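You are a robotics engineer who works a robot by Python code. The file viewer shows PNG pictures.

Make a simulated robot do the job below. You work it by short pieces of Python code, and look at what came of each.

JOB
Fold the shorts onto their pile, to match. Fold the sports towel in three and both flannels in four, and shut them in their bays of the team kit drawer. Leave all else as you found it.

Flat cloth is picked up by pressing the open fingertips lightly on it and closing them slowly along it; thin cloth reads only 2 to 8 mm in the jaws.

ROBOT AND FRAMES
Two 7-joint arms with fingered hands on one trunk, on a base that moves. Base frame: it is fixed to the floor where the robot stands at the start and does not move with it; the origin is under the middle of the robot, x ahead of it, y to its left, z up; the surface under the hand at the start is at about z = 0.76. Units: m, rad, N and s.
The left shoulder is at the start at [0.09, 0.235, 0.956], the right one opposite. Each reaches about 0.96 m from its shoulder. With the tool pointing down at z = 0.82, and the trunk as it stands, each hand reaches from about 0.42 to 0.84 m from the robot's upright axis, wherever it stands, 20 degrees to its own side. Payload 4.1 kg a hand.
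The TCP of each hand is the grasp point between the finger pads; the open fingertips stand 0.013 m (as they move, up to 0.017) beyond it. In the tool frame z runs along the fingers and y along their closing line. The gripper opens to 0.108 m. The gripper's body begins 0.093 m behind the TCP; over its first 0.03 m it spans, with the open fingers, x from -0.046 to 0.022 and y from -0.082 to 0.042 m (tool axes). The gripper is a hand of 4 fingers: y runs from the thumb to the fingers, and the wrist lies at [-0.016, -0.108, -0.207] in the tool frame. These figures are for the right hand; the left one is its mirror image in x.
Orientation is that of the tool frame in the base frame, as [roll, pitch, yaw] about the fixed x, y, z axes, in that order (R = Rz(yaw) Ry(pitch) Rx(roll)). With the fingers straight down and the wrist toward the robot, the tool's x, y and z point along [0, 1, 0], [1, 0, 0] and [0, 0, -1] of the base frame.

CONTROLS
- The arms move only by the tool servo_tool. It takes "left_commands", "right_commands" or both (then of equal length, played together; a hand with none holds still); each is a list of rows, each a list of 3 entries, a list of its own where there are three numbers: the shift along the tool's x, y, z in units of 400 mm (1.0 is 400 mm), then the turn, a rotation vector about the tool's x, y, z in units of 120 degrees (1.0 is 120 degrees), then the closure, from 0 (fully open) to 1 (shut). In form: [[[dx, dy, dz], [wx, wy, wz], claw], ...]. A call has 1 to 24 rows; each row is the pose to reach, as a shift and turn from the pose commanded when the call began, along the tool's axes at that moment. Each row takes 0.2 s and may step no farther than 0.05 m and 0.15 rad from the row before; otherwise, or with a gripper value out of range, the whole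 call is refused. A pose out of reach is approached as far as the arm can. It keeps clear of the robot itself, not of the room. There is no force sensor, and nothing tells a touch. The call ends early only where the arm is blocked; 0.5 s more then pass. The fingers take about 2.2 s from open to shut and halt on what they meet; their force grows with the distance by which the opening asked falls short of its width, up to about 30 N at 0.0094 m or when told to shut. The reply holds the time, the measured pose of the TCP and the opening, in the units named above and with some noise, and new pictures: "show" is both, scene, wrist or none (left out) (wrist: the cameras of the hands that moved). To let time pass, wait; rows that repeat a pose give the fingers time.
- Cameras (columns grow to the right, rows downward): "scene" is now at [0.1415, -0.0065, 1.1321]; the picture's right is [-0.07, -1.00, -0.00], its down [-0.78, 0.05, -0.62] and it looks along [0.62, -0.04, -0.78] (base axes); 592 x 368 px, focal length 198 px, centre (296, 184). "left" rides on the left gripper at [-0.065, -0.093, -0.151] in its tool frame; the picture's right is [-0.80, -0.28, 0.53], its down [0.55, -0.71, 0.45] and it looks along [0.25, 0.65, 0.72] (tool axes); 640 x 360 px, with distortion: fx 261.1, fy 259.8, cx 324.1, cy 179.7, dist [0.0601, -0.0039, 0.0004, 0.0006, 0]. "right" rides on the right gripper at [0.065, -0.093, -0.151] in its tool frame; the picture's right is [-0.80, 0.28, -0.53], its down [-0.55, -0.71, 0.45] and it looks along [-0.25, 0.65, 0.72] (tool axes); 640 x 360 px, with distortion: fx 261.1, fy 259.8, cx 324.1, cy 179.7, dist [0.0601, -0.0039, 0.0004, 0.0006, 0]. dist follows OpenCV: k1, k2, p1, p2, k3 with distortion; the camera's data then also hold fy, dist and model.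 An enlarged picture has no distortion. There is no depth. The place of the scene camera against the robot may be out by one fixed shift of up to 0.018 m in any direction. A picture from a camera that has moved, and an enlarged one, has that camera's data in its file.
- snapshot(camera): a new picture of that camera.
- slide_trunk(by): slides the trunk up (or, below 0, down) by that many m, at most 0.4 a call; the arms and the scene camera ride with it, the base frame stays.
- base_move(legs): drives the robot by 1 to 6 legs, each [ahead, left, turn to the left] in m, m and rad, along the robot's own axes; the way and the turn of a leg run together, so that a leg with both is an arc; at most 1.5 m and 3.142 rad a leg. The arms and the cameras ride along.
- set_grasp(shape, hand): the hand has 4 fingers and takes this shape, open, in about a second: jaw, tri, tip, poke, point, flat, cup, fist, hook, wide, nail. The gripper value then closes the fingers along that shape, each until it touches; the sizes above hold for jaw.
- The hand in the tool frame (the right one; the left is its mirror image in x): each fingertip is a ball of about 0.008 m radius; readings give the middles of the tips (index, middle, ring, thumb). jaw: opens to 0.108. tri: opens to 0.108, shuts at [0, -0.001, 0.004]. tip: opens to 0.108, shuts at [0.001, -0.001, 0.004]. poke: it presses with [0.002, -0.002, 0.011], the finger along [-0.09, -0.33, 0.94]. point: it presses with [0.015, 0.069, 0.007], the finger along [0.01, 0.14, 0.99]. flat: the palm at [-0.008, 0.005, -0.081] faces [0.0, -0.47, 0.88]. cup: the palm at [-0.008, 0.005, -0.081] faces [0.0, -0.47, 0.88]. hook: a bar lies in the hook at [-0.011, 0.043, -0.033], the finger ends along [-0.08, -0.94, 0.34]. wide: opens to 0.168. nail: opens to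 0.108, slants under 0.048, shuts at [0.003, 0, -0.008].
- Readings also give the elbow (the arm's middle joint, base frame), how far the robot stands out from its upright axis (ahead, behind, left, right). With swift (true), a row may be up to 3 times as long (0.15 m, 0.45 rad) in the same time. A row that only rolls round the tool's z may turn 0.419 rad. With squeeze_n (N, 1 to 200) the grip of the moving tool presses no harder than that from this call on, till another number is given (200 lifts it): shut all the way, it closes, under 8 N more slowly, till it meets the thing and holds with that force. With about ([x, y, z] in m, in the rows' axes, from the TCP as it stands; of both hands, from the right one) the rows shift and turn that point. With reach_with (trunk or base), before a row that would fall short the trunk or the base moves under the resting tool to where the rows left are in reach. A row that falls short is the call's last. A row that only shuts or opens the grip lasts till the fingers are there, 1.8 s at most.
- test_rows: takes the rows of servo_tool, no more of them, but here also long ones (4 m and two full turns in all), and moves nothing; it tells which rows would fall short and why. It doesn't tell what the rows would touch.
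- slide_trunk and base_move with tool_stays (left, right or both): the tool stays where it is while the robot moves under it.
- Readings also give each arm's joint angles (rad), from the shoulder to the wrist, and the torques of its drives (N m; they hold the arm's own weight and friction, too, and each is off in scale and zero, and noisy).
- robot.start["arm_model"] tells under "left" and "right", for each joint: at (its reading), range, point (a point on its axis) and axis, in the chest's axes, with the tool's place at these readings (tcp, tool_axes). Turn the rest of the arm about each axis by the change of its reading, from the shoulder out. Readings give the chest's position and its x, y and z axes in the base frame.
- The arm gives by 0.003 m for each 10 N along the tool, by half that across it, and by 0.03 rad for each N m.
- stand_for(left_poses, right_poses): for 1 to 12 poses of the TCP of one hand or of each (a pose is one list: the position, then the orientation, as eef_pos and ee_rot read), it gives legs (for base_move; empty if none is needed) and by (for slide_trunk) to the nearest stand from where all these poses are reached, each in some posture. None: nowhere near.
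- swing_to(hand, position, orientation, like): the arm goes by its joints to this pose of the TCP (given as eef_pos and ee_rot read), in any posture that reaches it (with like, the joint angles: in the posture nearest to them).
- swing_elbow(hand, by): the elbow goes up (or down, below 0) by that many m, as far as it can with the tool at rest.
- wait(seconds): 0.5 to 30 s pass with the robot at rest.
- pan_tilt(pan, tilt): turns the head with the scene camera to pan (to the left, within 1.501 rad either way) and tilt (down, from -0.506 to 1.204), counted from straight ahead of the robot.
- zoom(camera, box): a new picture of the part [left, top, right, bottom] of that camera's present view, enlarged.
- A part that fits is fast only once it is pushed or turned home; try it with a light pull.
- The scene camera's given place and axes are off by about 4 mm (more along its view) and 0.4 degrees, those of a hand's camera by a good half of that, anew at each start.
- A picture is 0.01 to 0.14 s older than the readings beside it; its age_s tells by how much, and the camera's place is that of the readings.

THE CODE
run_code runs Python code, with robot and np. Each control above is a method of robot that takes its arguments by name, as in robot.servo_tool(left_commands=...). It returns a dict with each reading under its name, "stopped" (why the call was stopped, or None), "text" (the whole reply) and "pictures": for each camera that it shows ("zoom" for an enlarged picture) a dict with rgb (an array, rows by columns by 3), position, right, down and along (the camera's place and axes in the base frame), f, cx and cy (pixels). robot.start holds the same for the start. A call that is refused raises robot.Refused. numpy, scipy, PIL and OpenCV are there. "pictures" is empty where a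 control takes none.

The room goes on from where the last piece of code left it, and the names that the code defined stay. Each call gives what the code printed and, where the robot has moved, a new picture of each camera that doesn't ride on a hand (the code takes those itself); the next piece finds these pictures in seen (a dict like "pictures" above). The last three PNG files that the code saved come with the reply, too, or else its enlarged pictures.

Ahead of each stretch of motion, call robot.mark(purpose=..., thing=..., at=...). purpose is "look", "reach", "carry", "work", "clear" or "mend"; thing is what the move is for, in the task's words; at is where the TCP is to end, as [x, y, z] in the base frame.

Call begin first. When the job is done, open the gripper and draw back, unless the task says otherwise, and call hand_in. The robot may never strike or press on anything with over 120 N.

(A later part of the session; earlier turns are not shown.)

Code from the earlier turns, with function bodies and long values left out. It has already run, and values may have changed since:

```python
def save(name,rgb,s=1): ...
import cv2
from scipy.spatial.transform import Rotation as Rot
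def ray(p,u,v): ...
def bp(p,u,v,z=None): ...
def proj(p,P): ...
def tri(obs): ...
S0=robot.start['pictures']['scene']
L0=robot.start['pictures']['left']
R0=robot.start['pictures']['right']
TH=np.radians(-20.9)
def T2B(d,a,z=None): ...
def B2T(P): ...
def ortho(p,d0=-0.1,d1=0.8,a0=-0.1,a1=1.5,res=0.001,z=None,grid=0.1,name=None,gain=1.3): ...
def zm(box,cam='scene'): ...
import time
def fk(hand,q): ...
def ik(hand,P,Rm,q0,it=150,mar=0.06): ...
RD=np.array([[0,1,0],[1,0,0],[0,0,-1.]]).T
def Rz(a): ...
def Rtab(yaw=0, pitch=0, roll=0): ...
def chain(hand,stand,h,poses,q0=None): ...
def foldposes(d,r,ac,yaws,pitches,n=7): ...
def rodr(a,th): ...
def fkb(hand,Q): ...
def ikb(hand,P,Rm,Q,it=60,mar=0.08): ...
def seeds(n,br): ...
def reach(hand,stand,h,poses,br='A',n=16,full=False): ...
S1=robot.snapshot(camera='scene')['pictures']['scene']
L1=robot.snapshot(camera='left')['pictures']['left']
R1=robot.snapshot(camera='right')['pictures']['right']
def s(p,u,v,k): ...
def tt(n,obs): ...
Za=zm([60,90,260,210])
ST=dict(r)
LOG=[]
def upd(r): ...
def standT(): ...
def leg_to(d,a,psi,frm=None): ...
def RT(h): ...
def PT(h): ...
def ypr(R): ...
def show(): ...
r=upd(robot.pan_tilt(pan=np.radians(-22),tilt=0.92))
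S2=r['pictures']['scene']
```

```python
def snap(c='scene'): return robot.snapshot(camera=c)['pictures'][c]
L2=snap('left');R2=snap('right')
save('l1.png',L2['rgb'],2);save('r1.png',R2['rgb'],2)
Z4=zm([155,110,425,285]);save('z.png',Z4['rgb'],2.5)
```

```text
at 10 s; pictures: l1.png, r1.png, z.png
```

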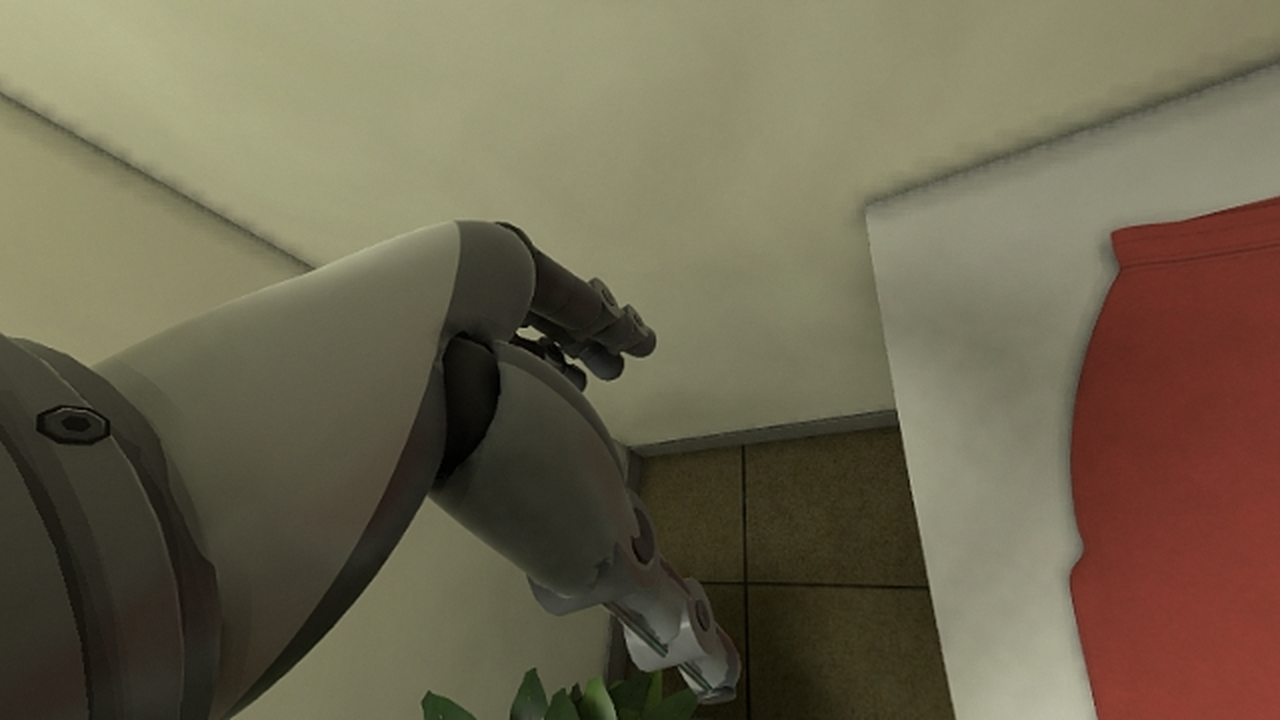

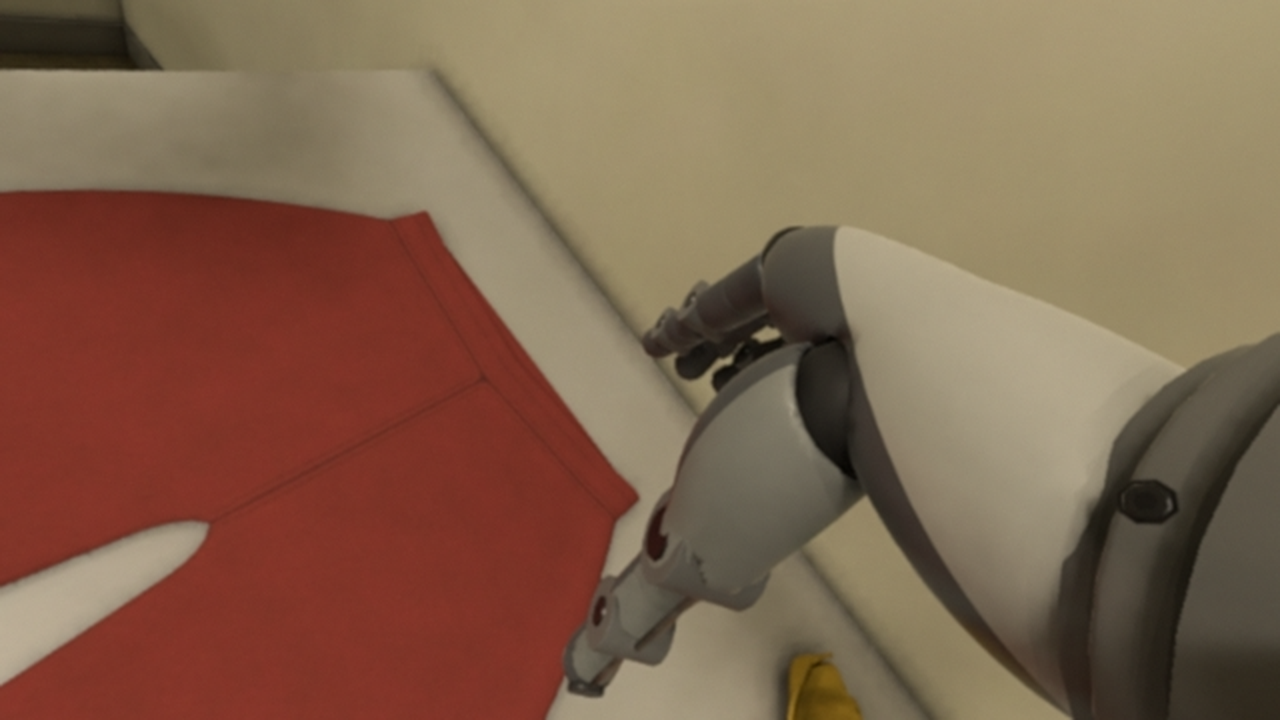

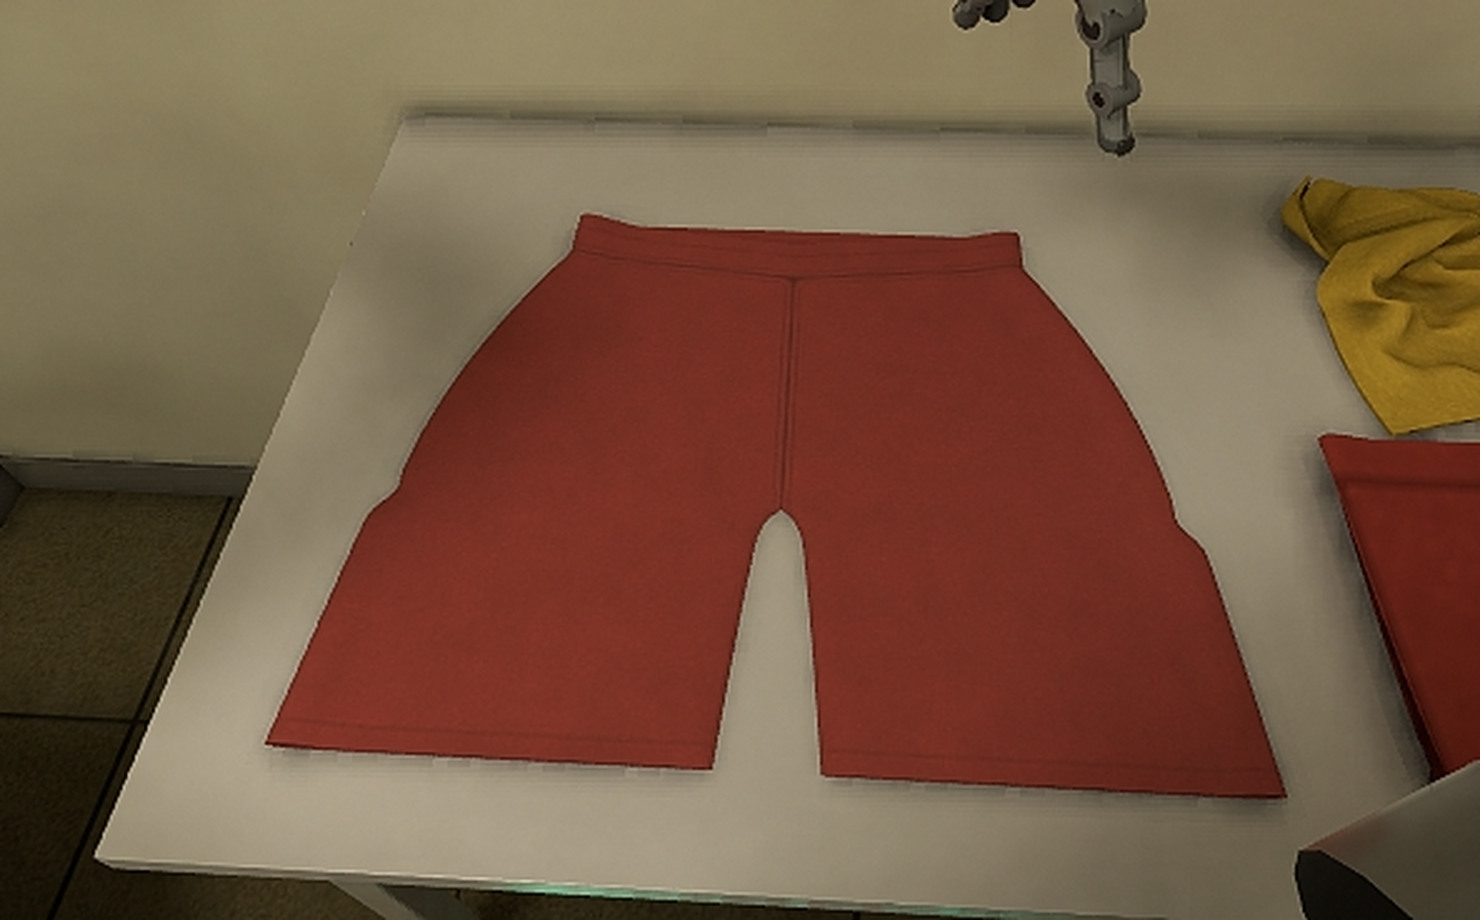

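```python
from scipy.optimize import least_squares
PICS=dict(S0=(S0,'s',-0.002,2.5),S1=(S1,'s',-0.002,2.5),Z4=(Z4,'s',ST['robot x, y, heading'][2],2.5),L0=(L0,'l',0,2),L1=(L1,'l',0,2),L2=(L2,'l',0,2),R0=(R0,'r',0,2),R1=(R1,'r',0,2),R2=(R2,'r',0,2))
OBS=dict(TFL=dict(S1=(179,415),L1=(346,689),Z4=(94,854)),TBL=dict(L2=(866,206),R2=(431,69),Z4=(403,120)),TFR=dict(S0=(1067,521),S1=(951,641)),TBR=dict(S0=(1031,181),S1=(968,329),R0=(914,208)),
wL=dict(L2=(1112,232),R2=(428,211),Z4=(582,214),L0=(349,248)),wR=dict(R2=(639,497),Z4=(1018,233),L1=(686,279),L0=(557,132),S0=(563,156),S1=(599,301)),
seam=dict(R2=(485,378),Z4=(794,279),S1=(509,304)),crotch=dict(R2=(209,523),Z4=(781,509),S1=(445,367),S0=(355,218)),
hLL=dict(Z4=(265,743),L1=(390,633),S1=(243,396)),hLR=dict(Z4=(712,768),L1=(531,628),S1=(363,429),S0=(228,277)),hRL=dict(Z4=(822,774),L1=(575,626),S1=(393,438),S0=(268,287)),hRR=dict(Z4=(1286,796),L1=(801,621),S1=(531,473),S0=(444,323)),
yR=dict(R1=(516,240),L1=(1172,152),S0=(847,216),S1=(822,368),R0=(642,12)),yL=dict(R1=(247,79),L1=(901,340),S1=(677,384),Z4=(1393,433)),
g=dict(R1=(559,233),L1=(1153,101),R0=(696,21),S0=(863,197),S1=(836,348)),pbl=dict(L1=(836,363),L0=(721,179),S0=(606,218),S1=(639,376),Z4=(1322,435)))
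def tipw(st,h,i): return np.array(st[h+'_eef_pos'])+Rot.from_euler('xyz',st[h+'_ee_rot']).apply(st[h+'_fingertips'][i])
KN=[('S0',tipw(robot.start,'left',3),(452,278)),('S0',tipw(robot.start,'right',3),(1074,402)),('Z4',tipw(ST,'right',3),(1117,140)),('Z4',tipw(ST,'right',0),(967,13)),
 ('L0',tipw(robot.start,'left',0),(642,341)),('L0',tipw(robot.start,'left',1),(608,365)),('L0',tipw(robot.start,'left',3),(718,682)),
 ('R0',tipw(robot.start,'right',0),(657,343)),('R0',tipw(robot.start,'right',1),(690,365)),('R0',tipw(robot.start,'right',3),(586,677))]
def corr(p,kind,hd,C,extra=None,frame=None):
    q=dict(p);M=np.array([p['right'],p['down'],p['along']]).T
    F=M if frame is None else frame
    c=C[kind];dR=Rot.from_rotvec(F@c[3:6]).as_matrix();pos=np.array(p['position'])+F@c[:3]
    if kind=='s': pos=pos+Rz(hd)@C['shift']
    if extra is not None:
        pos=pos+extra[:3];dR=Rot.from_rotvec(extra[3:]).as_matrix()@dR
    M=dR@M;q.update(position=pos,right=M[:,0],down=M[:,1],along=M[:,2]);return q
print(np.round(Z4['along'],3),np.round(S2['along'],3),Z4['f'],Z4['cx'],Z4['cy'])
names=list(OBS);pn=list(PICS)
X0=np.array([tri([s(PICS[k][0],*uv,PICS[k][3]) for k,uv in OBS[n].items()])[0] for n in names])
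def unpack(x):
    C=dict(s=x[:6],l=x[6:12],r=x[12:18],shift=x[18:21]);E=x[21:21+6*len(pn)].reshape(-1,6);return C,E,x[21+6*len(pn):-1].reshape(-1,3),x[-1]
FS2=np.array([S2['right'],S2['down'],S2['along']]).T
def res(x):
    C,E,X,zt=unpack(x);o=[]
    cams={k:corr(PICS[k][0],PICS[k][1],PICS[k][2],C,E[i],FS2 if k=='Z4' else None) for i,k in enumerate(pn)}
    for i,n in enumerate(names):
        for k,uv in OBS[n].items():
            sc=PICS[k][3];o+=list((proj(cams[k],X[i])-((np.array(uv)+.5)/sc-.5))/0.7)
        if n[0]=='T': o.append((X[i,2]-zt)/0.001)
    for k,P,uv in KN: o+=list((proj(cams[k],P)-((np.array(uv)+.5)/PICS[k][3]-.5))/2.0)
    o+=list(C['s']/[.004,.004,.006,.007,.007,.007])+list(C['l']/[.0025,.0025,.003,.004,.004,.004])+list(C['r']/[.0025,.0025,.003,.004,.004,.004])+list(C['shift']/0.01)+list((E/[.0015,.0015,.0007,.002,.002,.002]).ravel())
    return np.array(o)
x0=np.r_[np.zeros(21+6*len(pn)),X0.ravel(),0.76]
sol=least_squares(res,x0,loss='soft_l1',x_scale=0.01)
CAL,E,X,zt=unpack(sol.x);print({k:np.round(v,4) for k,v in CAL.items()},zt,sol.cost,len(sol.fun))
for n,x in zip(names,X): print(n,np.round(B2T(x),4))
print(np.round(E,4))
```

```text
[ 0.573 -0.193 -0.797] [ 0.573 -0.193 -0.797] 415.7 308.6 155.6
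{'s': array([-0.0009,  0.0006,  0.002 , -0.0008, -0.0092,  0.0036]), 'l': array([-0.0018, -0.0005,  0.0045,  0.0022,  0.0001,  0.0007]), 'r': array([ 0.0017, -0.0012,  0.0001,  0.0008, -0.0011, -0.    ]), 'shift': array([ 0.0005, -0.0016, -0.0093])} 0.7550254842511437 16.67763317827289 223
TFL [0.0052 1.412  0.7549]
TBL [0.6998 1.4035 0.7551]
TFR [-0.0078  0.0099  0.7551]
TBR [0.6887 0.0054 0.755 ]
wL [0.5512 1.1996 0.7685]
wR [0.5459 0.8093 0.7637]
seam [0.4853 1.0059 0.7628]
crotch [0.2574 1.0082 0.7604]
hLL [0.0734 1.3278 0.7624]
hLR [0.0701 1.0437 0.7613]
hRL [0.0698 0.9752 0.7593]
hRR [0.067  0.6933 0.7635]
yR [0.4744 0.2792 0.7588]
yL [0.3446 0.5416 0.7583]
g [0.5454 0.2676 0.7588]
pbl [0.3246 0.6095 0.7806]
[[-0.0005  0.0003  0.      0.0004 -0.      0.0006]
 [ 0.     -0.0003  0.     -0.0003 -0.0002 -0.0006]
 [ 0.0005 -0.0001 -0.0001  0.0006  0.0001  0.0001]
 [ 0.0003  0.0002 -0.0001 -0.0005  0.0001 -0.0009]
 [ 0.0002  0.0002  0.      0.0006 -0.0003 -0.0001]
 [ 0.0002  0.      0.0001 -0.0002 -0.0002  0.0005]
 [ 0.0011 -0.001   0.     -0.0004 -0.0004 -0.0003]
 [ 0.      0.0002  0.      0.0004 -0.0002 -0.0001]
 [-0.0005  0.0004  0.      0.0001  0.0006  0.0006]]
at 10 s; pictures: none, as the robot has not moved
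```

```python
from scipy.spatial.transform import Slerp
from scipy.interpolate import PchipInterpolator
PTS={n:x for n,x in zip(names,X)}
v=(PTS['TFL']-PTS['TFR'])+(PTS['TBL']-PTS['TBR'])
TH=np.arctan2(v[1],v[0])-np.pi/2;O=PTS['TFR'][:2].copy();ZT=0.756
ex=np.array([np.cos(TH),np.sin(TH)]); ey=np.array([-np.sin(TH),np.cos(TH)])
print(np.degrees(TH),O)
for n,x in PTS.items(): print(n,np.round(B2T(x),3),end='; ')
def fix(p,cam): return corr(p,cam[0],ST['robot x, y, heading'][2],CAL)
def snap(c='scene'): return fix(robot.snapshot(camera=c)['pictures'][c],c)
def zm(box,cam='scene'): return fix(robot.zoom(camera=cam,box=[int(x) for x in box])['pictures']['zoom'],cam)
CMD={}
def sync(hs=('left','right')):
    for h in hs:
        c=CMD[h][2] if h in CMD else 0.
        CMD[h]=[PT(h),RT(h),c]
def asR(o): return o if isinstance(o,np.ndarray) and o.shape==(3,3) else Rtab(*o)
def sample(start,wps,n,ease=True):
    # wps: list of (pos,orient,claw[,time]); smooth path through them, n rows
    P=[start[0]]+[np.array(w[0],float) for w in wps];Rs=[start[1]]+[asR(w[1]) for w in wps];C=[start[2]]+[w[2] for w in wps]
    if len(wps[0])>3: T=np.array([0]+[w[3] for w in wps],float)
    else:
        T=np.r_[0,np.cumsum([max(np.linalg.norm(P[i+1]-P[i]),Rot.from_matrix(Rs[i].T@Rs[i+1]).magnitude()/3,abs(C[i+1]-C[i])*0.1,1e-4) for i in range(len(wps))])]
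    T=T/T[-1];u=np.arange(1,n+1)/n
    if ease:
        k=min(0.25,2.5/n);g=np.linspace(0,1,400);vv=np.minimum(1,np.minimum(g,1-g)/k*0.8+0.2);cs=np.r_[0,np.cumsum((vv[1:]+vv[:-1])/2)];u=np.interp(u,g,cs/cs[-1])
    pp=PchipInterpolator(T,np.array(P))(u);rr=Slerp(T,Rot.from_matrix(np.array(Rs)))(np.clip(u,0,1)).as_matrix();cc=np.interp(u,T,C)
    return [(pp[i],rr[i],float(np.clip(cc[i],0,1))) for i in range(n)]
def steps(start,tr):
    a=[start]+list(tr)
    return max(np.linalg.norm(a[i+1][0]-a[i][0]) for i in range(len(tr))),max(Rot.from_matrix(a[i][1].T@a[i+1][1]).magnitude() for i in range(len(tr)))
def rows(start,tr):
    P0,R0_=start[0],start[1]
    return [[[float(x) for x in R0_.T@(p-P0)/0.4],[float(x) for x in Rot.from_matrix(R0_.T@R).as_rotvec()/np.radians(120)],float(c)] for p,R,c in tr]
def plan(left=None,right=None,v=0.045,w=0.14,n=None,ease=True,frm=None):
    W={h:x for h,x in(('left',left),('right',right)) if x};frm=frm or CMD
    k=n or 1
    while True:
        tr={h:sample(frm[h],W[h],k,ease) for h in W}
        if all(steps(frm[h],tr[h])[0]<=v and steps(frm[h],tr[h])[1]<=w for h in W): return tr
        k+=1
def test(tr,every=1):
    n=len(next(iter(tr.values())));idx=list(range(n-1,-1,-every))[::-1]
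    while len(idx)>24: every+=1;idx=list(range(n-1,-1,-every))[::-1]
    r=robot.test_rows(**{h+'_commands':rows(CMD[h],[tr[h][i] for i in idx]) for h in tr});print(len(idx),'of',n,'rows:',r['text']);return r
def cat(*trs): return {h:sum([list(t[h]) for t in trs],[]) for h in trs[0]}
def last(tr): return {**CMD,**{h:list(tr[h][-1]) for h in tr}}
def run(tr,quiet=False,**kw):
    n=len(next(iter(tr.values())));k=int(np.ceil(n/24));cuts=np.linspace(0,n,k+1).round().astype(int)
    for i,j in zip(cuts[:-1],cuts[1:]):
        r=upd(robot.servo_tool(**{h+'_commands':rows(CMD[h],tr[h][i:j]) for h in tr},show='none',**kw))
        for h in tr: CMD[h]=list(tr[h][j-1])
        err={h:PT(h)-CMD[h][0] for h in tr}
        if r.get('stopped') or 'short' in r['text'] or max(np.linalg.norm(e) for e in err.values())>0.012:
            print('!!!',r['text']);print(err);show();raise RuntimeError('off path')
    if not quiet:
        print(n,'rows; err mm',{h:(np.round(e*1000,1).tolist(),round(float(np.degrees(Rot.from_matrix(RT(h).T@CMD[h][1]).magnitude())),1)) for h,e in err.items()});show()
    return r
def mark(p,thing,at): robot.mark(purpose=p,thing=thing,at=[float(x) for x in T2B(*at)])
def toB(P,o): return [float(x) for x in T2B(*P)],[float(x) for x in Rot.from_matrix(Rz(TH)@asR(o)).as_euler('xyz')]
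sync();print();show()
Q,e,pts=reach('right',standT(),0.3,[([0.52,1.17,0.86],Rtab(80))],'A',n=40,full=True)
for q,ee,p in sorted(zip(Q[0].tolist(),e[0],pts[0].tolist()),key=lambda x:x[2][3][2])[::3]:
    if ee<0.002: print(np.round(q,2),np.round(p[3],2))
tr=plan(left=[([0.11,1.30,0.85],(-90,0,0),0.7)]);test(tr)
tr=plan(right=[([0.52,1.17,0.86],(80,0,0),0.7)]);test(tr)
```

```text
-21.39391594079538 [ 0.34522916 -0.29495932]
TFL [1.000e-03 1.402e+00 7.550e-01]; TBL [0.696 1.4   0.755]; TFR [0.    0.    0.755]; TBR [0.696 0.001 0.755]; wL [0.549 1.194 0.768]; wR [0.547 0.804 0.764]; seam [0.485 1.    0.763]; crotch [0.257 1.001 0.76 ]; hLL [0.07  1.319 0.762]; hLR [0.069 1.034 0.761]; hRL [0.069 0.966 0.759]; hRR [0.069 0.684 0.763]; yR [0.48  0.273 0.759]; yL [0.348 0.535 0.758]; g [0.551 0.262 0.759]; pbl [0.327 0.602 0.781]; 
t 10.0 stand [-0.269  0.954 25.004] chest z 1.2429
left [0.2093 1.4283 1.1711] [24.8 -0.1  0.1] w 0.1076 q [ 1.19  1.14 -0.79  2.16  1.1  -1.6   1.19] tq [18.8  7.7 10.  -0.1 -1.3  0.4 -0. ]
right [0.3337 0.8691 1.0901] [24.7 -0.1  0.1] w 0.1078 q [ 0.56  1.39 -0.2   2.15 -1.94  1.45 -2.37] tq [14.2 14.4  8.6  0.6  0.4 -0.7  0.2]
[ 0.97  0.17 -0.07  0.85  0.72 -1.29 -0.76] [0.21 0.91 1.06]
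[ 0.96  0.23 -0.22  0.87  0.85 -1.25 -0.7 ] [0.22 0.89 1.06]
[ 0.97  0.29 -0.37  0.89  0.97 -1.19 -0.65] [0.23 0.88 1.07]
[ 1.01  0.41 -0.65  0.93  1.21 -1.07 -0.56] [0.25 0.85 1.09]
[ 1.04  0.46 -0.78  0.94  1.31 -1.01 -0.53] [0.25 0.84 1.1 ]
[ 1.07  0.49 -0.88  0.94  1.39 -0.96 -0.52] [0.26 0.84 1.11]
[ 1.09  0.5  -0.94  0.95  1.44 -0.93 -0.51] [0.26 0.84 1.12]
[ 1.12  0.53 -1.04  0.95  1.52 -0.88 -0.5 ] [0.27 0.83 1.13]
[ 1.16  0.55 -1.15  0.95  1.62 -0.82 -0.5 ] [0.27 0.83 1.15]
[ 1.2   0.56 -1.24  0.95  1.7  -0.78 -0.51] [0.28 0.83 1.16]
[ 1.27  0.58 -1.4   0.94  1.86 -0.7  -0.54] [0.28 0.84 1.18]
[ 1.32  0.58 -1.52  0.93  1.99 -0.66 -0.58] [0.28 0.84 1.19]
17 of 17 rows: every row is in reach
left fingertips at the last pose, as now bent (base frame): [[0.89, 0.821, 0.848], [0.908, 0.814, 0.848], [0.924, 0.806, 0.852], [0.949, 0.929, 0.85]]
12 of 12 rows: right hand would fall short: row 8, 9, 10, 11, 12 (row 8: joint 7 at its end (1 is at the shoulder); short by 0.044 m and 0.122 rad; another posture of the arm reaches the last pose; with reach_with the robot looks for a place from which the rows are in reach)
right fingertips at the last pose, as now bent (base frame): [[1.279, 0.661, 0.856], [1.295, 0.652, 0.856], [1.311, 0.643, 0.86], [1.229, 0.549, 0.858]]
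at 10 s; pictures: scene
```

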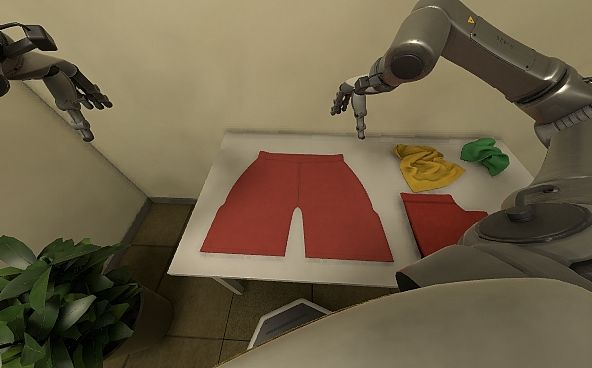

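```python
def chestT():
    return B2T(ST['chest position']),Rz(-TH)@np.array(ST['chest axes']).T
def jpath(h,q1,n=12):
    c,Rc=chestT();Q=np.linspace(ST[h+'_joint angles'],q1,n);p,R,pts,_=fkb(h,Q)
    return p@Rc.T+c,pts@Rc.T+c
def iknear(h,P,o,q0):
    c,Rc=chestT();Q,e,pts=ikb(h,(Rc.T@(np.array(P)-c))[None],(Rc.T@asR(o))[None],np.array([q0],float));return Q[0],e[0]
for P in ([0.48,1.13,0.92],):
  for q0 in ([1.12,0.6,-1.04,1.1,1.52,-0.88,-0.5],[1.0,0.7,-0.6,1.1,1.1,-1.1,-0.6],[1.3,0.8,-1.4,1.1,1.86,-0.7,-0.54]):
    q,e=iknear('right',P,(75,0,0),q0);print(np.round(q,2),e);print(np.round(jpath('right',q)[0],2).T)
```

```text
[ 1.08  0.79 -1.09  1.46  1.34 -0.87 -0.05] 3.5955073531991895e-16
[[0.33 0.28 0.25 0.25 0.3  0.37 0.47 0.55 0.59 0.59 0.55 0.48]
 [0.87 0.95 1.02 1.06 1.08 1.09 1.1  1.1  1.11 1.12 1.13 1.13]
 [1.09 1.11 1.17 1.25 1.32 1.36 1.35 1.29 1.19 1.09 0.99 0.92]]
[ 0.87  0.57 -0.61  1.43  1.07 -1.21 -0.19] 2.9245366644304805e-16
[[0.33 0.29 0.26 0.27 0.33 0.41 0.51 0.6  0.64 0.63 0.57 0.48]
 [0.87 0.96 1.02 1.06 1.06 1.04 1.03 1.02 1.03 1.06 1.1  1.13]
 [1.09 1.12 1.2  1.29 1.37 1.41 1.39 1.32 1.22 1.1  0.99 0.92]]
[ 1.39  0.86 -1.62  1.47  1.62 -0.53  0.  ] 3.564845490590096e-16
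[[0.33 0.27 0.23 0.22 0.26 0.33 0.41 0.48 0.53 0.54 0.52 0.48]
 [0.87 0.95 1.01 1.06 1.1  1.13 1.16 1.18 1.19 1.18 1.16 1.13]
 [1.09 1.1  1.16 1.22 1.28 1.31 1.3  1.24 1.16 1.06 0.98 0.92]]
at 10 s; pictures: none, as the robot has not moved
```

```python
mark('reach','shorts',[0.48,1.13,0.95])
q,e=iknear('right',[0.48,1.13,0.95],(75,0,0),[1.3,0.8,-1.4,1.1,1.86,-0.7,-0.54]);print(q)
p,o=toB([0.48,1.13,0.95],(75,0,0))
try:
    r=upd(robot.swing_to(hand='right',position=p,orientation=o,like=[float(x) for x in q]));print(r['text']);sync(['right']);show()
except robot.Refused as e: print('refused',e)
```

```text
[ 1.42762769  0.88345542 -1.60240888  1.50059175  1.64428868 -0.57047956
  0.00778883]
t: 15.0
left_eef_pos: [1.06, 0.9592, 1.172]
left_ee_rot: [-3.14, 0.0, 1.63]
left_gripper_width: 0.1076
left_shape: jaw
left_fingertips: [[-0.0086, 0.0611, 0.0038], [0.0104, 0.061, 0.0039], [0.0279, 0.0615, -0.0005], [0.0071, -0.0605, 0.0014]]
left_joint angles: [1.187, 1.14, -0.794, 2.168, 1.105, -1.604, 1.189]
left_joint torques: [18.9, 8.7, 9.65, -0.43, -1.27, 0.47, -0.02]
left_elbow: [0.7622, 1.2306, 1.2577]
right_eef_pos: [1.204, 0.5819, 0.9502]
right_ee_rot: [3.14, 0.002, 2.506]
right_gripper_width: 0.1078
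right_shape: jaw
right_fingertips: [[0.0089, 0.0609, 0.0035], [-0.0103, 0.0616, 0.004], [-0.0282, 0.0617, 0.0], [-0.0069, -0.061, 0.0017]]
right_joint angles: [1.388, 0.902, -1.538, 1.529, 1.587, -0.602, 0.03]
right_joint torques: [28.17, 7.9, 9.32, 0.52, -0.81, 0.81, 0.13]
right_elbow: [0.8849, 0.2806, 1.2601]
trunk travel left (down, up): [-0.75, 0.19]
robot x, y, heading: [0.4426, 0.692, 0.063]
stands out: [0.831, 0.289, 0.592, 0.515]
chest position: [0.4466, 0.6924, 1.2433]
chest axes: [[0.9982, 0.0594, -0.0047], [-0.0594, 0.9982, -0.0002], [0.0047, 0.0005, 1.0]]
head pan, tilt: [-0.382, 0.918]
t 15.0 stand [-0.269  0.954 25.004] chest z 1.2433
left [0.208  1.4285 1.172 ] [24.8 -0.1  0. ] w 0.1076 q [ 1.19  1.14 -0.79  2.17  1.1  -1.6   1.19] tq [18.9  8.7  9.6 -0.4 -1.3  0.5 -0. ]
right [0.4797 1.1297 0.9502] [75.   0.1 -0.1] w 0.1078 q [ 1.39  0.9  -1.54  1.53  1.59 -0.6   0.03] tq [28.2  7.9  9.3  0.5 -0.8  0.8  0.1]
at 15 s; pictures: scene
```

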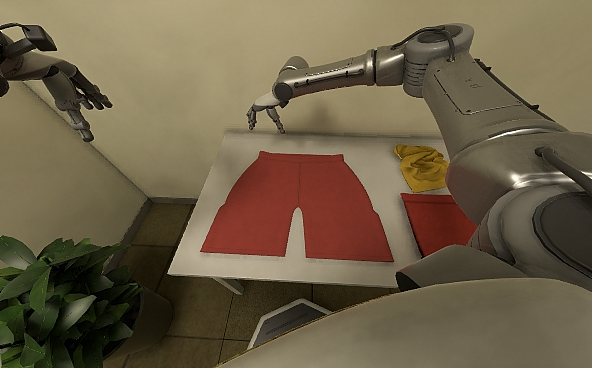

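```python
AC=1.001
def foldw(d,r0,r1,yaws,pe,z1=0.785,k=0.85,cl=1.0):
    o=[]
    for t,xf,zf,pf in [(0.12,0.86,0.22,0),(0.3,0.45,0.62,0.12),(0.5,0,k,0.35),(0.7,-0.47,0.60,0.65),(0.88,-0.86,0.22,0.92),(1,-1,0,1)]:
        r=r0 if xf>0 else r1
        z=0.77+zf*r0 if t<1 else z1
        o.append(([d,AC+xf*r,max(z,z1)],(np.interp(t,[0,1],yaws),pe*pf,0),cl,t))
    return o
app=plan(left=[([0.11,1.291,0.83],(-90,0,0),0.72)],right=[([0.52,1.171,0.83],(85,0,0),0.72)])
dn=plan(left=[([0.11,1.291,0.772],(-90,0,0),0.72)],right=[([0.52,1.171,0.772],(85,0,0),0.72)],frm=last(app))
for pl,yl in ((0,-90),(-15,-85),(-30,-80)):
    fo=plan(left=foldw(0.11,0.275,0.268,(-90,yl),pl),right=foldw(0.52,0.155,0.15,(85,85),40),frm=last(dn))
    test(cat(app,dn,fo),2)
```

```text
21 of 42 rows: every row is in reach
left fingertips at the last pose, as now bent (base frame): [[0.683, 0.293, 0.784], [0.701, 0.286, 0.784], [0.717, 0.278, 0.788], [0.743, 0.401, 0.786]]
right fingertips at the last pose, as now bent (base frame): [[1.154, 0.356, 0.821], [1.171, 0.348, 0.822], [1.186, 0.338, 0.825], [1.126, 0.264, 0.744]]
21 of 42 rows: left hand would fall short: row 21 (row 21: the arm would meet the robot's body; short by 0.02 m and 0.017 rad; the last pose is in reach with the trunk moved by -0.1 m; with reach_with the robot looks for a place from which the rows are in reach)
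left fingertips at the last pose, as now bent (base frame): [[0.689, 0.293, 0.768], [0.707, 0.288, 0.768], [0.724, 0.281, 0.772], [0.737, 0.401, 0.802]]
right fingertips at the last pose, as now bent (base frame): [[1.154, 0.356, 0.821], [1.171, 0.348, 0.822], [1.186, 0.338, 0.825], [1.126, 0.264, 0.744]]
21 of 42 rows: left hand would fall short: row 20, 21 (row 20: the arm would meet the robot's body; short by 0.049 m and 0.052 rad; no clear posture reaches the last pose from here; it does with the base -0.071 m ahead and -0.071 to the left; it does with the tool turned by [-0.506, 0.105, 0.0] rad about the base axes; with reach_with the robot looks for a place from which the rows are in reach)
right hand would fall short: row 21 (row 21: the arm would meet the other arm; short by 0.007 m and 0.017 rad; another posture of the arm reaches the last pose; with reach_with the robot looks for a place from which the rows are in reach)
left fingertips at the last pose, as now bent (base frame): [[0.695, 0.298, 0.754], [0.714, 0.294, 0.754], [0.731, 0.288, 0.757], [0.731, 0.398, 0.817]]
right fingertips at the last pose, as now bent (base frame): [[1.154, 0.356, 0.821], [1.171, 0.348, 0.822], [1.186, 0.338, 0.825], [1.126, 0.264, 0.744]]
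at 15 s; pictures: scene
```

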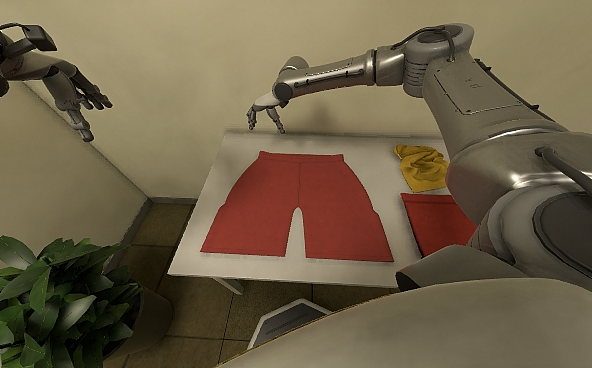

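```python
mark('reach','shorts',[0.11,1.291,0.772])
app=plan(left=[([0.11,1.291,0.80],(-90,0,0),0.72)],right=[([0.52,1.171,0.80],(85,0,0),0.72)])
run(app)
print(ST['left_fingertips'],ST['right_fingertips'])
def tipsT(h): return np.array([PT(h)+RT(h)@np.array(t) for t in ST[h+'_fingertips']])
def view(cam,name,sc=2,pts=None,box=None,gain=1.3):
    p=snap(cam) if box is None else zm(box,cam)
    im=np.clip(cv2.resize(np.asarray(p['rgb']).astype(np.uint8),None,fx=sc,fy=sc,interpolation=cv2.INTER_CUBIC)*float(gain),0,255).astype(np.uint8)
    for P in (pts if pts is not None else []):
        u=(proj(p,T2B(*P))+.5)*sc-.5
        cv2.circle(im,(int(round(u[0])),int(round(u[1]))),4,(0,255,255),1)
    save(name,im);return p
def foot(h,z=0.762): return [[t[0],t[1],z] for t in tipsT(h)]
La=view('left','l.png',pts=foot('left')+list(tipsT('left')));Ra=view('right','r.png',pts=foot('right')+list(tipsT('right')))
print(np.round(tipsT('left'),3),np.round(tipsT('right'),3))
```

```text
17 rows; err mm {'left': ([-0.4, -1.9, 2.5], 0.2), 'right': ([-1.3, -0.7, 0.1], 0.4)}
t 19.6 stand [-0.269  0.954 25.004] chest z 1.2435
left [0.1096 1.2891 0.8025] [-89.9   0.2   0. ] w 0.0302 q [ 0.78  0.91 -1.1   1.94  1.64 -1.09 -1.04] tq [17.5  7.6  9.9  3.8 -0.1  0.4 -0. ]
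right [0.5187 1.1703 0.8001] [84.8 -0.2  0.2] w 0.0292 q [ 1.19  0.44 -1.26  0.7   1.88 -0.79 -0.83] tq [30.5  7.8  6.   2.6 -0.3  0.5  0.2]
[[-0.0082, 0.0216, 0.0038], [0.0102, 0.0232, 0.0053], [0.0271, 0.0232, -0.0002], [0.0008, -0.025, 0.003]] [[0.0084, 0.0229, 0.0037], [-0.0106, 0.023, 0.0038], [-0.0267, 0.0225, -0.0005], [-0.0021, -0.0242, 0.0035]]
[[0.101 1.267 0.799]
 [0.12  1.266 0.797]
 [0.137 1.266 0.803]
 [0.11  1.314 0.799]] [[0.512 1.194 0.796]
 [0.531 1.192 0.796]
 [0.547 1.19  0.8  ]
 [0.519 1.146 0.797]]
at 20 s; pictures: scene, l.png, r.png
```

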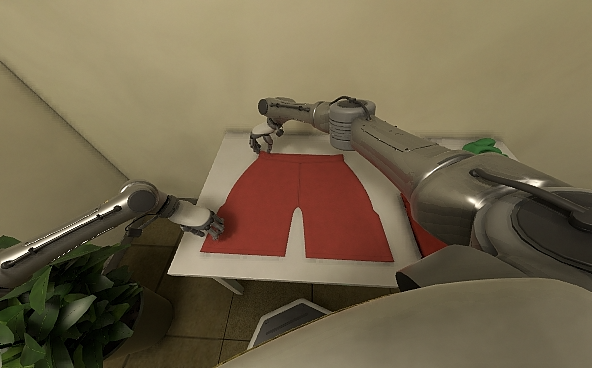

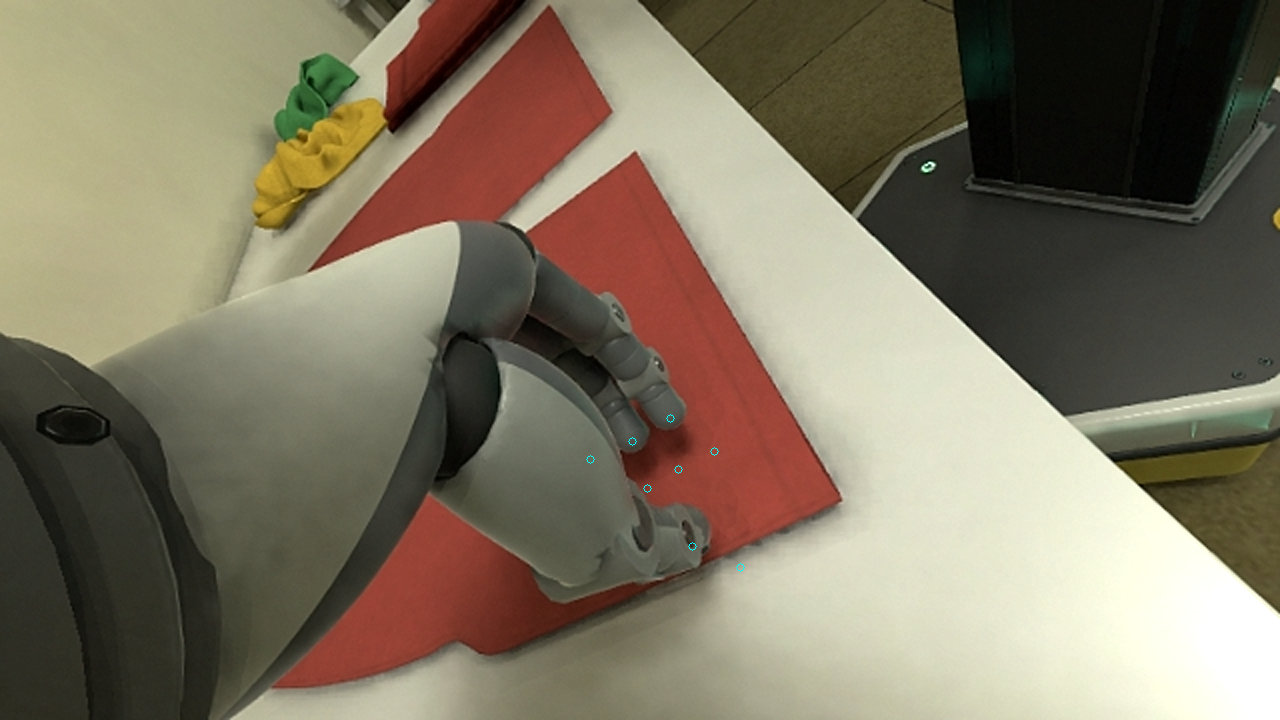

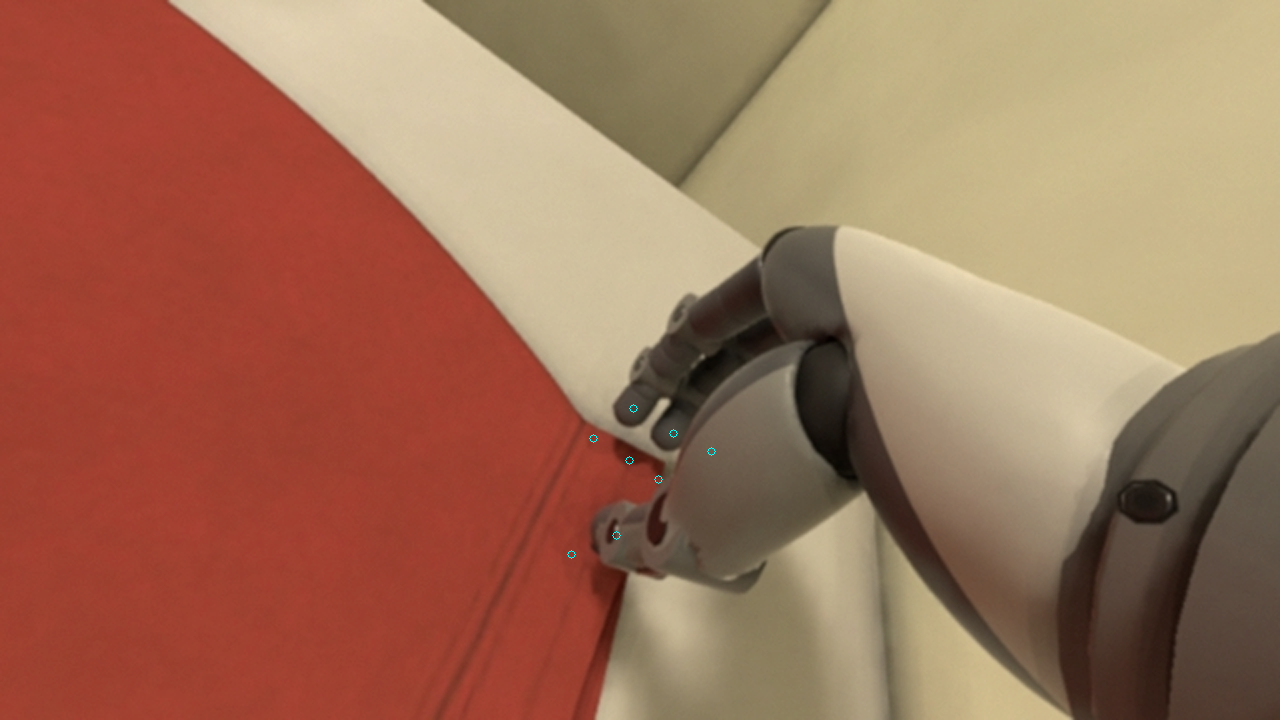

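```python
run(plan(left=[([0.11,1.287,0.767],(-90,0,0),0.72)],right=[([0.52,1.173,0.768],(85,0,0),0.72)],v=0.012))
print(ST['left_fingertips'],ST['right_fingertips'])
print(np.round(tipsT('left'),4),np.round(tipsT('right'),4))
La=view('left','l.png',box=[230,160,470,310]);Ra=view('right','r.png',box=[200,160,440,310])
```

```text
!!! t: 20.9
left_eef_pos: [0.9157, 0.8612, 0.7724]
left_ee_rot: [3.132, 0.0, -0.372]
left_gripper_width: 0.0306
left_shape: jaw
left_fingertips: [[-0.0089, 0.0207, 0.0037], [0.0102, 0.0211, 0.0036], [0.0271, 0.0232, -0.0002], [0.0008, -0.025, 0.003]]
left_joint angles: [0.747, 0.874, -1.117, 1.888, 1.618, -1.063, -1.082]
left_joint torques: [13.15, 8.21, 5.44, 2.45, -0.43, -0.17, -0.19]
left_elbow: [0.737, 1.1954, 1.0741]
right_eef_pos: [1.2541, 0.6092, 0.7753]
right_ee_rot: [-3.136, -0.005, 2.684]
right_gripper_width: 0.0292
right_shape: jaw
right_fingertips: [[0.0084, 0.0229, 0.0037], [-0.0106, 0.023, 0.0038], [-0.0267, 0.0225, -0.0005], [-0.0003, -0.023, 0.0029]]
right_joint angles: [1.141, 0.26, -0.838, 0.398, 1.58, -0.925, -1.019]
right_joint torques: [26.66, 5.34, 2.54, 4.32, -0.19, 0.19, 0.15]
right_elbow: [0.9, 0.4784, 1.1117]
right hand out of reach, approached as far as the arm can: row 4 (row 4: the arm is stretched; short by 0.006 m and 0.0 rad)
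left joints allow a turn about the tool's z of: [3.491, -3.316]
right joints allow a turn about the tool's z of: [0.0, 0.0]
trunk travel left (down, up): [-0.75, 0.19]
robot x, y, heading: [0.4426, 0.692, 0.063]
stands out: [0.87, 0.289, 0.557, 0.319]
chest position: [0.4447, 0.6927, 1.2426]
chest axes: [[0.9982, 0.0593, -0.0033], [-0.0593, 0.9982, -0.0005], [0.0032, 0.0007, 1.0]]
head pan, tilt: [-0.382, 0.918]
{'left': array([-0.00057909, -0.00241119,  0.0054    ]), 'right': array([-0.00357266,  0.00039383,  0.0073    ])}
t 20.9 stand [-0.269  0.954 25.004] chest z 1.2426
left [0.1094 1.2846 0.7724] [-89.9   0.5  -0. ] w 0.0306 q [ 0.75  0.87 -1.12  1.89  1.62 -1.06 -1.08] tq [13.2  8.2  5.4  2.4 -0.4 -0.2 -0.2]
right [0.5164 1.1734 0.7753] [85.2 -0.3  0.3] w 0.0292 q [ 1.14  0.26 -0.84  0.4   1.58 -0.92 -1.02] tq [26.7  5.3  2.5  4.3 -0.2  0.2  0.2]
Traceback (most recent call last):
  File "code19", line 2, in <module>
    run(plan(left=[([0.11,1.287,0.767],(-90,0,0),0.72)],right=[([0.52,1.173,0.768],(85,0,0),0.72)],v=0.012))
    ~~~^^^^^^^^^^^^^^^^^^^^^^^^^^^^^^^^^^^^^^^^^^^^^^^^^^^^^^^^^^^^^^^^^^^^^^^^^^^^^^^^^^^^^^^^^^^^^^^^^^^^^
  File "code14", line 56, in run
    print('!!!',r['text']);print(err);show();raise RuntimeError('off path')
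                                             ^^^^^^^^^^^^^^^^^^^^^^^^^^^^^^
RuntimeError: off path
at 21 s; pictures: scene
```

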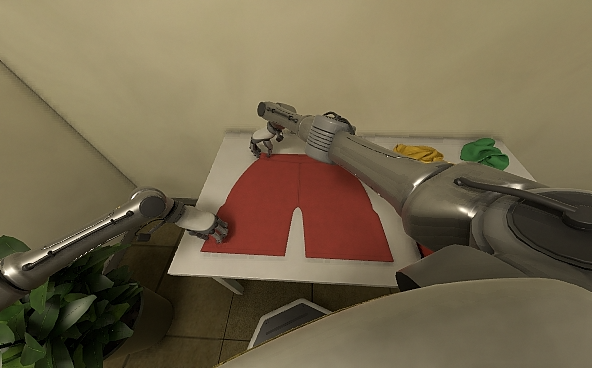

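```python
import re,ast
def cmdpos(h):
    r=robot.test_rows(**{h+'_commands':[[[0,0,0],[0,0,0],CMD[h][2]]]})
    m=re.search(h+r' fingertips at the last pose.*?: (\[\[.*?\]\])',r['text']);t=np.array([B2T(x) for x in ast.literal_eval(m.group(1))])
    return (t-np.array(ST[h+'_fingertips'])@CMD[h][1].T).mean(0),r['text']
for h in('left','right'): print(h,cmdpos(h),CMD[h][0])
La=view('left','l.png',box=[230,160,470,310]);Ra=view('right','r.png',box=[200,160,440,310])
```

```text
left (array([0.10983578, 1.28531393, 0.768775  ]), 'every row is in reach\nleft fingertips at the last pose, as now bent (base frame): [[0.901, 0.845, 0.765], [0.918, 0.839, 0.765], [0.933, 0.831, 0.769], [0.926, 0.884, 0.766]]') [0.11  1.287 0.767]
right (array([0.51791973, 1.17250527, 0.773225  ]), 'every row is in reach\nright fingertips at the last pose, as now bent (base frame): [[1.257, 0.632, 0.77], [1.274, 0.624, 0.769], [1.29, 0.616, 0.773], [1.246, 0.587, 0.771]]') [0.52  1.173 0.768]
at 21 s; pictures: scene, l.png, r.png
```

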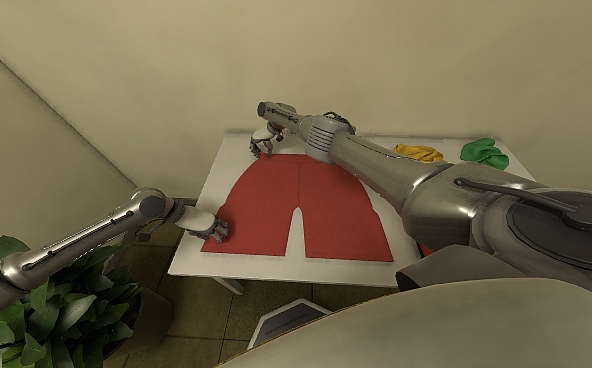

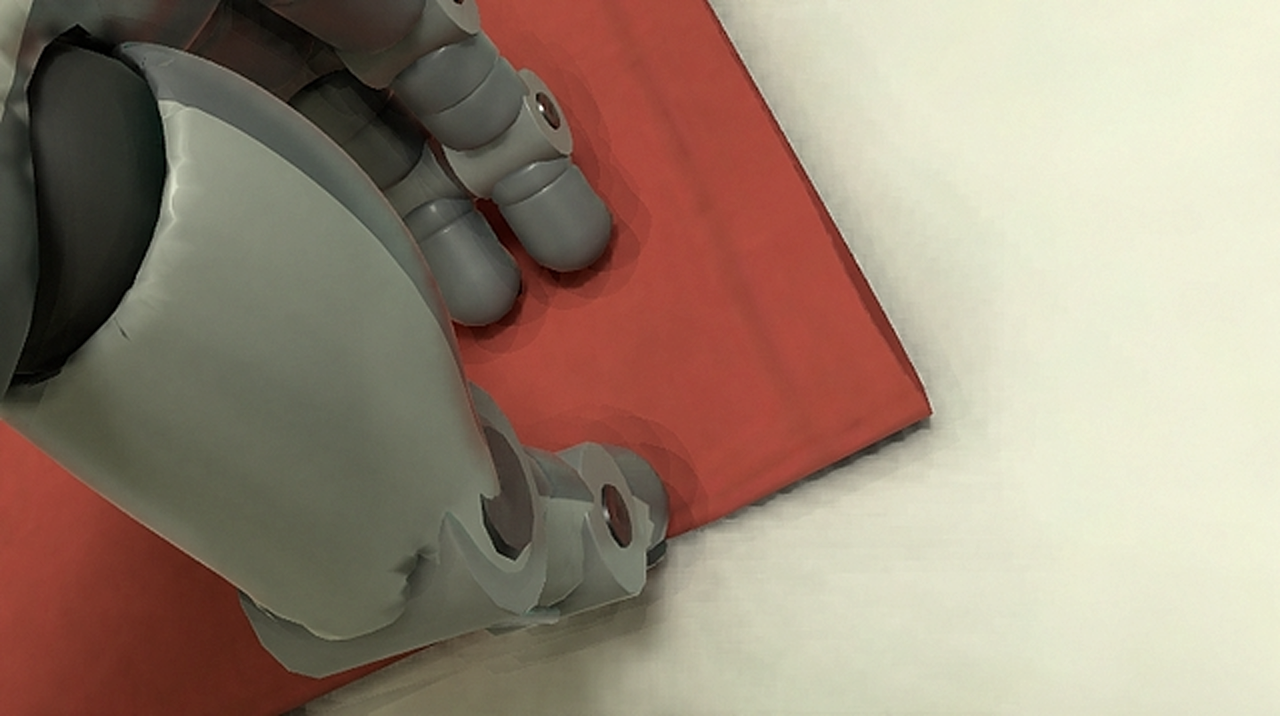

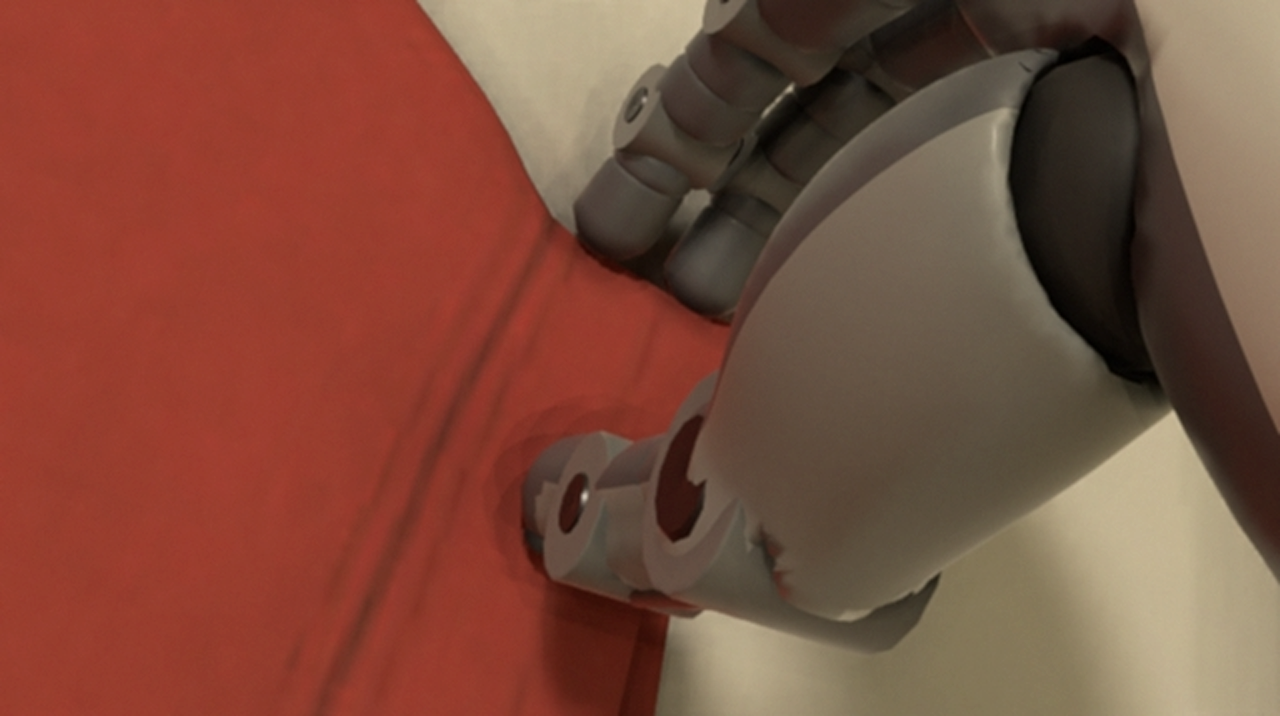

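```python
def probe(h,sh):
    r=robot.test_rows(**{h+'_commands':[[[float(x)/0.4 for x in sh],[0,0,0],CMD[h][2]]]})
    m=re.search(h+r' fingertips at the last pose.*?: (\[\[.*?\]\])',r['text']);return np.array([B2T(x) for x in ast.literal_eval(m.group(1))])
def sync(hs=('left','right')):
    for h in hs:
        t0=probe(h,[0,0,0]);x=(probe(h,[0.6,0,0])-t0).mean(0);z=(probe(h,[0,0,-0.6])-t0).mean(0)*-1
        x/=np.linalg.norm(x);z/=np.linalg.norm(z);U,_,Vt=np.linalg.svd(np.array([x,np.cross(z,x),z]).T);R=U@Vt
        CMD[h]=[(t0-np.array(ST[h+'_fingertips'])@R.T).mean(0),R,CMD[h][2]]
t0=time.time();sync();print(time.time()-t0)
for h in CMD: print(h,np.round(CMD[h][0],4),ypr(CMD[h][1]))
tr=plan(left=[([0.11,1.273,0.7695],(-90,0,0),1.0)],right=[([0.517,1.160,0.771],(84,0,0),1.0)],n=8,ease=False)
tr=cat(tr,{h:[tr[h][-1]]*2 for h in tr})
test(tr)
mark('reach','shorts',[0.11,1.273,0.77])
run(tr)
print(ST['left_fingertips'],ST['right_fingertips'])
La=view('left','l.png',box=[230,160,470,310]);Ra=view('right','r.png',box=[200,160,440,310])
```

```text
1.6905033588409424
left [0.1098 1.2853 0.7688] [-90.    0.1   0.1]
right [0.5179 1.1725 0.7733] [85.  -0.1  0.2]
10 of 10 rows: every row is in reach
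left fingertips at the last pose, as now bent (base frame): [[0.896, 0.834, 0.766], [0.913, 0.827, 0.766], [0.928, 0.819, 0.77], [0.921, 0.873, 0.767]]
right fingertips at the last pose, as now bent (base frame): [[1.252, 0.621, 0.767], [1.269, 0.612, 0.767], [1.284, 0.605, 0.771], [1.24, 0.576, 0.768]]
10 rows; err mm {'left': ([0.5, 0.7, 5.0], 0.6), 'right': ([-0.6, -0.0, 1.4], 0.1)}
t 23.4 stand [-0.269  0.954 25.004] chest z 1.2415
left [0.1105 1.2737 0.7745] [-89.9   0.5  -0. ] w 0.0036 q [ 0.75  0.86 -1.12  1.91  1.6  -1.06 -1.04] tq [11.8  8.1  3.   2.9 -0.3 -0.6 -0.2]
right [0.5164 1.16   0.7724] [84.   0.  -0.1] w 0.0078 q [ 1.05  0.38 -0.89  0.68  1.52 -0.89 -0.84] tq [26.6  7.2  3.9  4.6 -0.6  0.1  0.1]
[[-0.009, 0.0131, 0.0058], [0.0111, 0.0042, 0.0023], [0.0273, 0.0065, -0.0001], [-0.0027, 0.0012, -0.0008]] [[0.0085, 0.0123, 0.0041], [-0.0107, 0.013, 0.004], [-0.0283, 0.0079, -0.0007], [0.0019, -0.0034, 0.0002]]
at 25 s; pictures: scene, l.png, r.png
```

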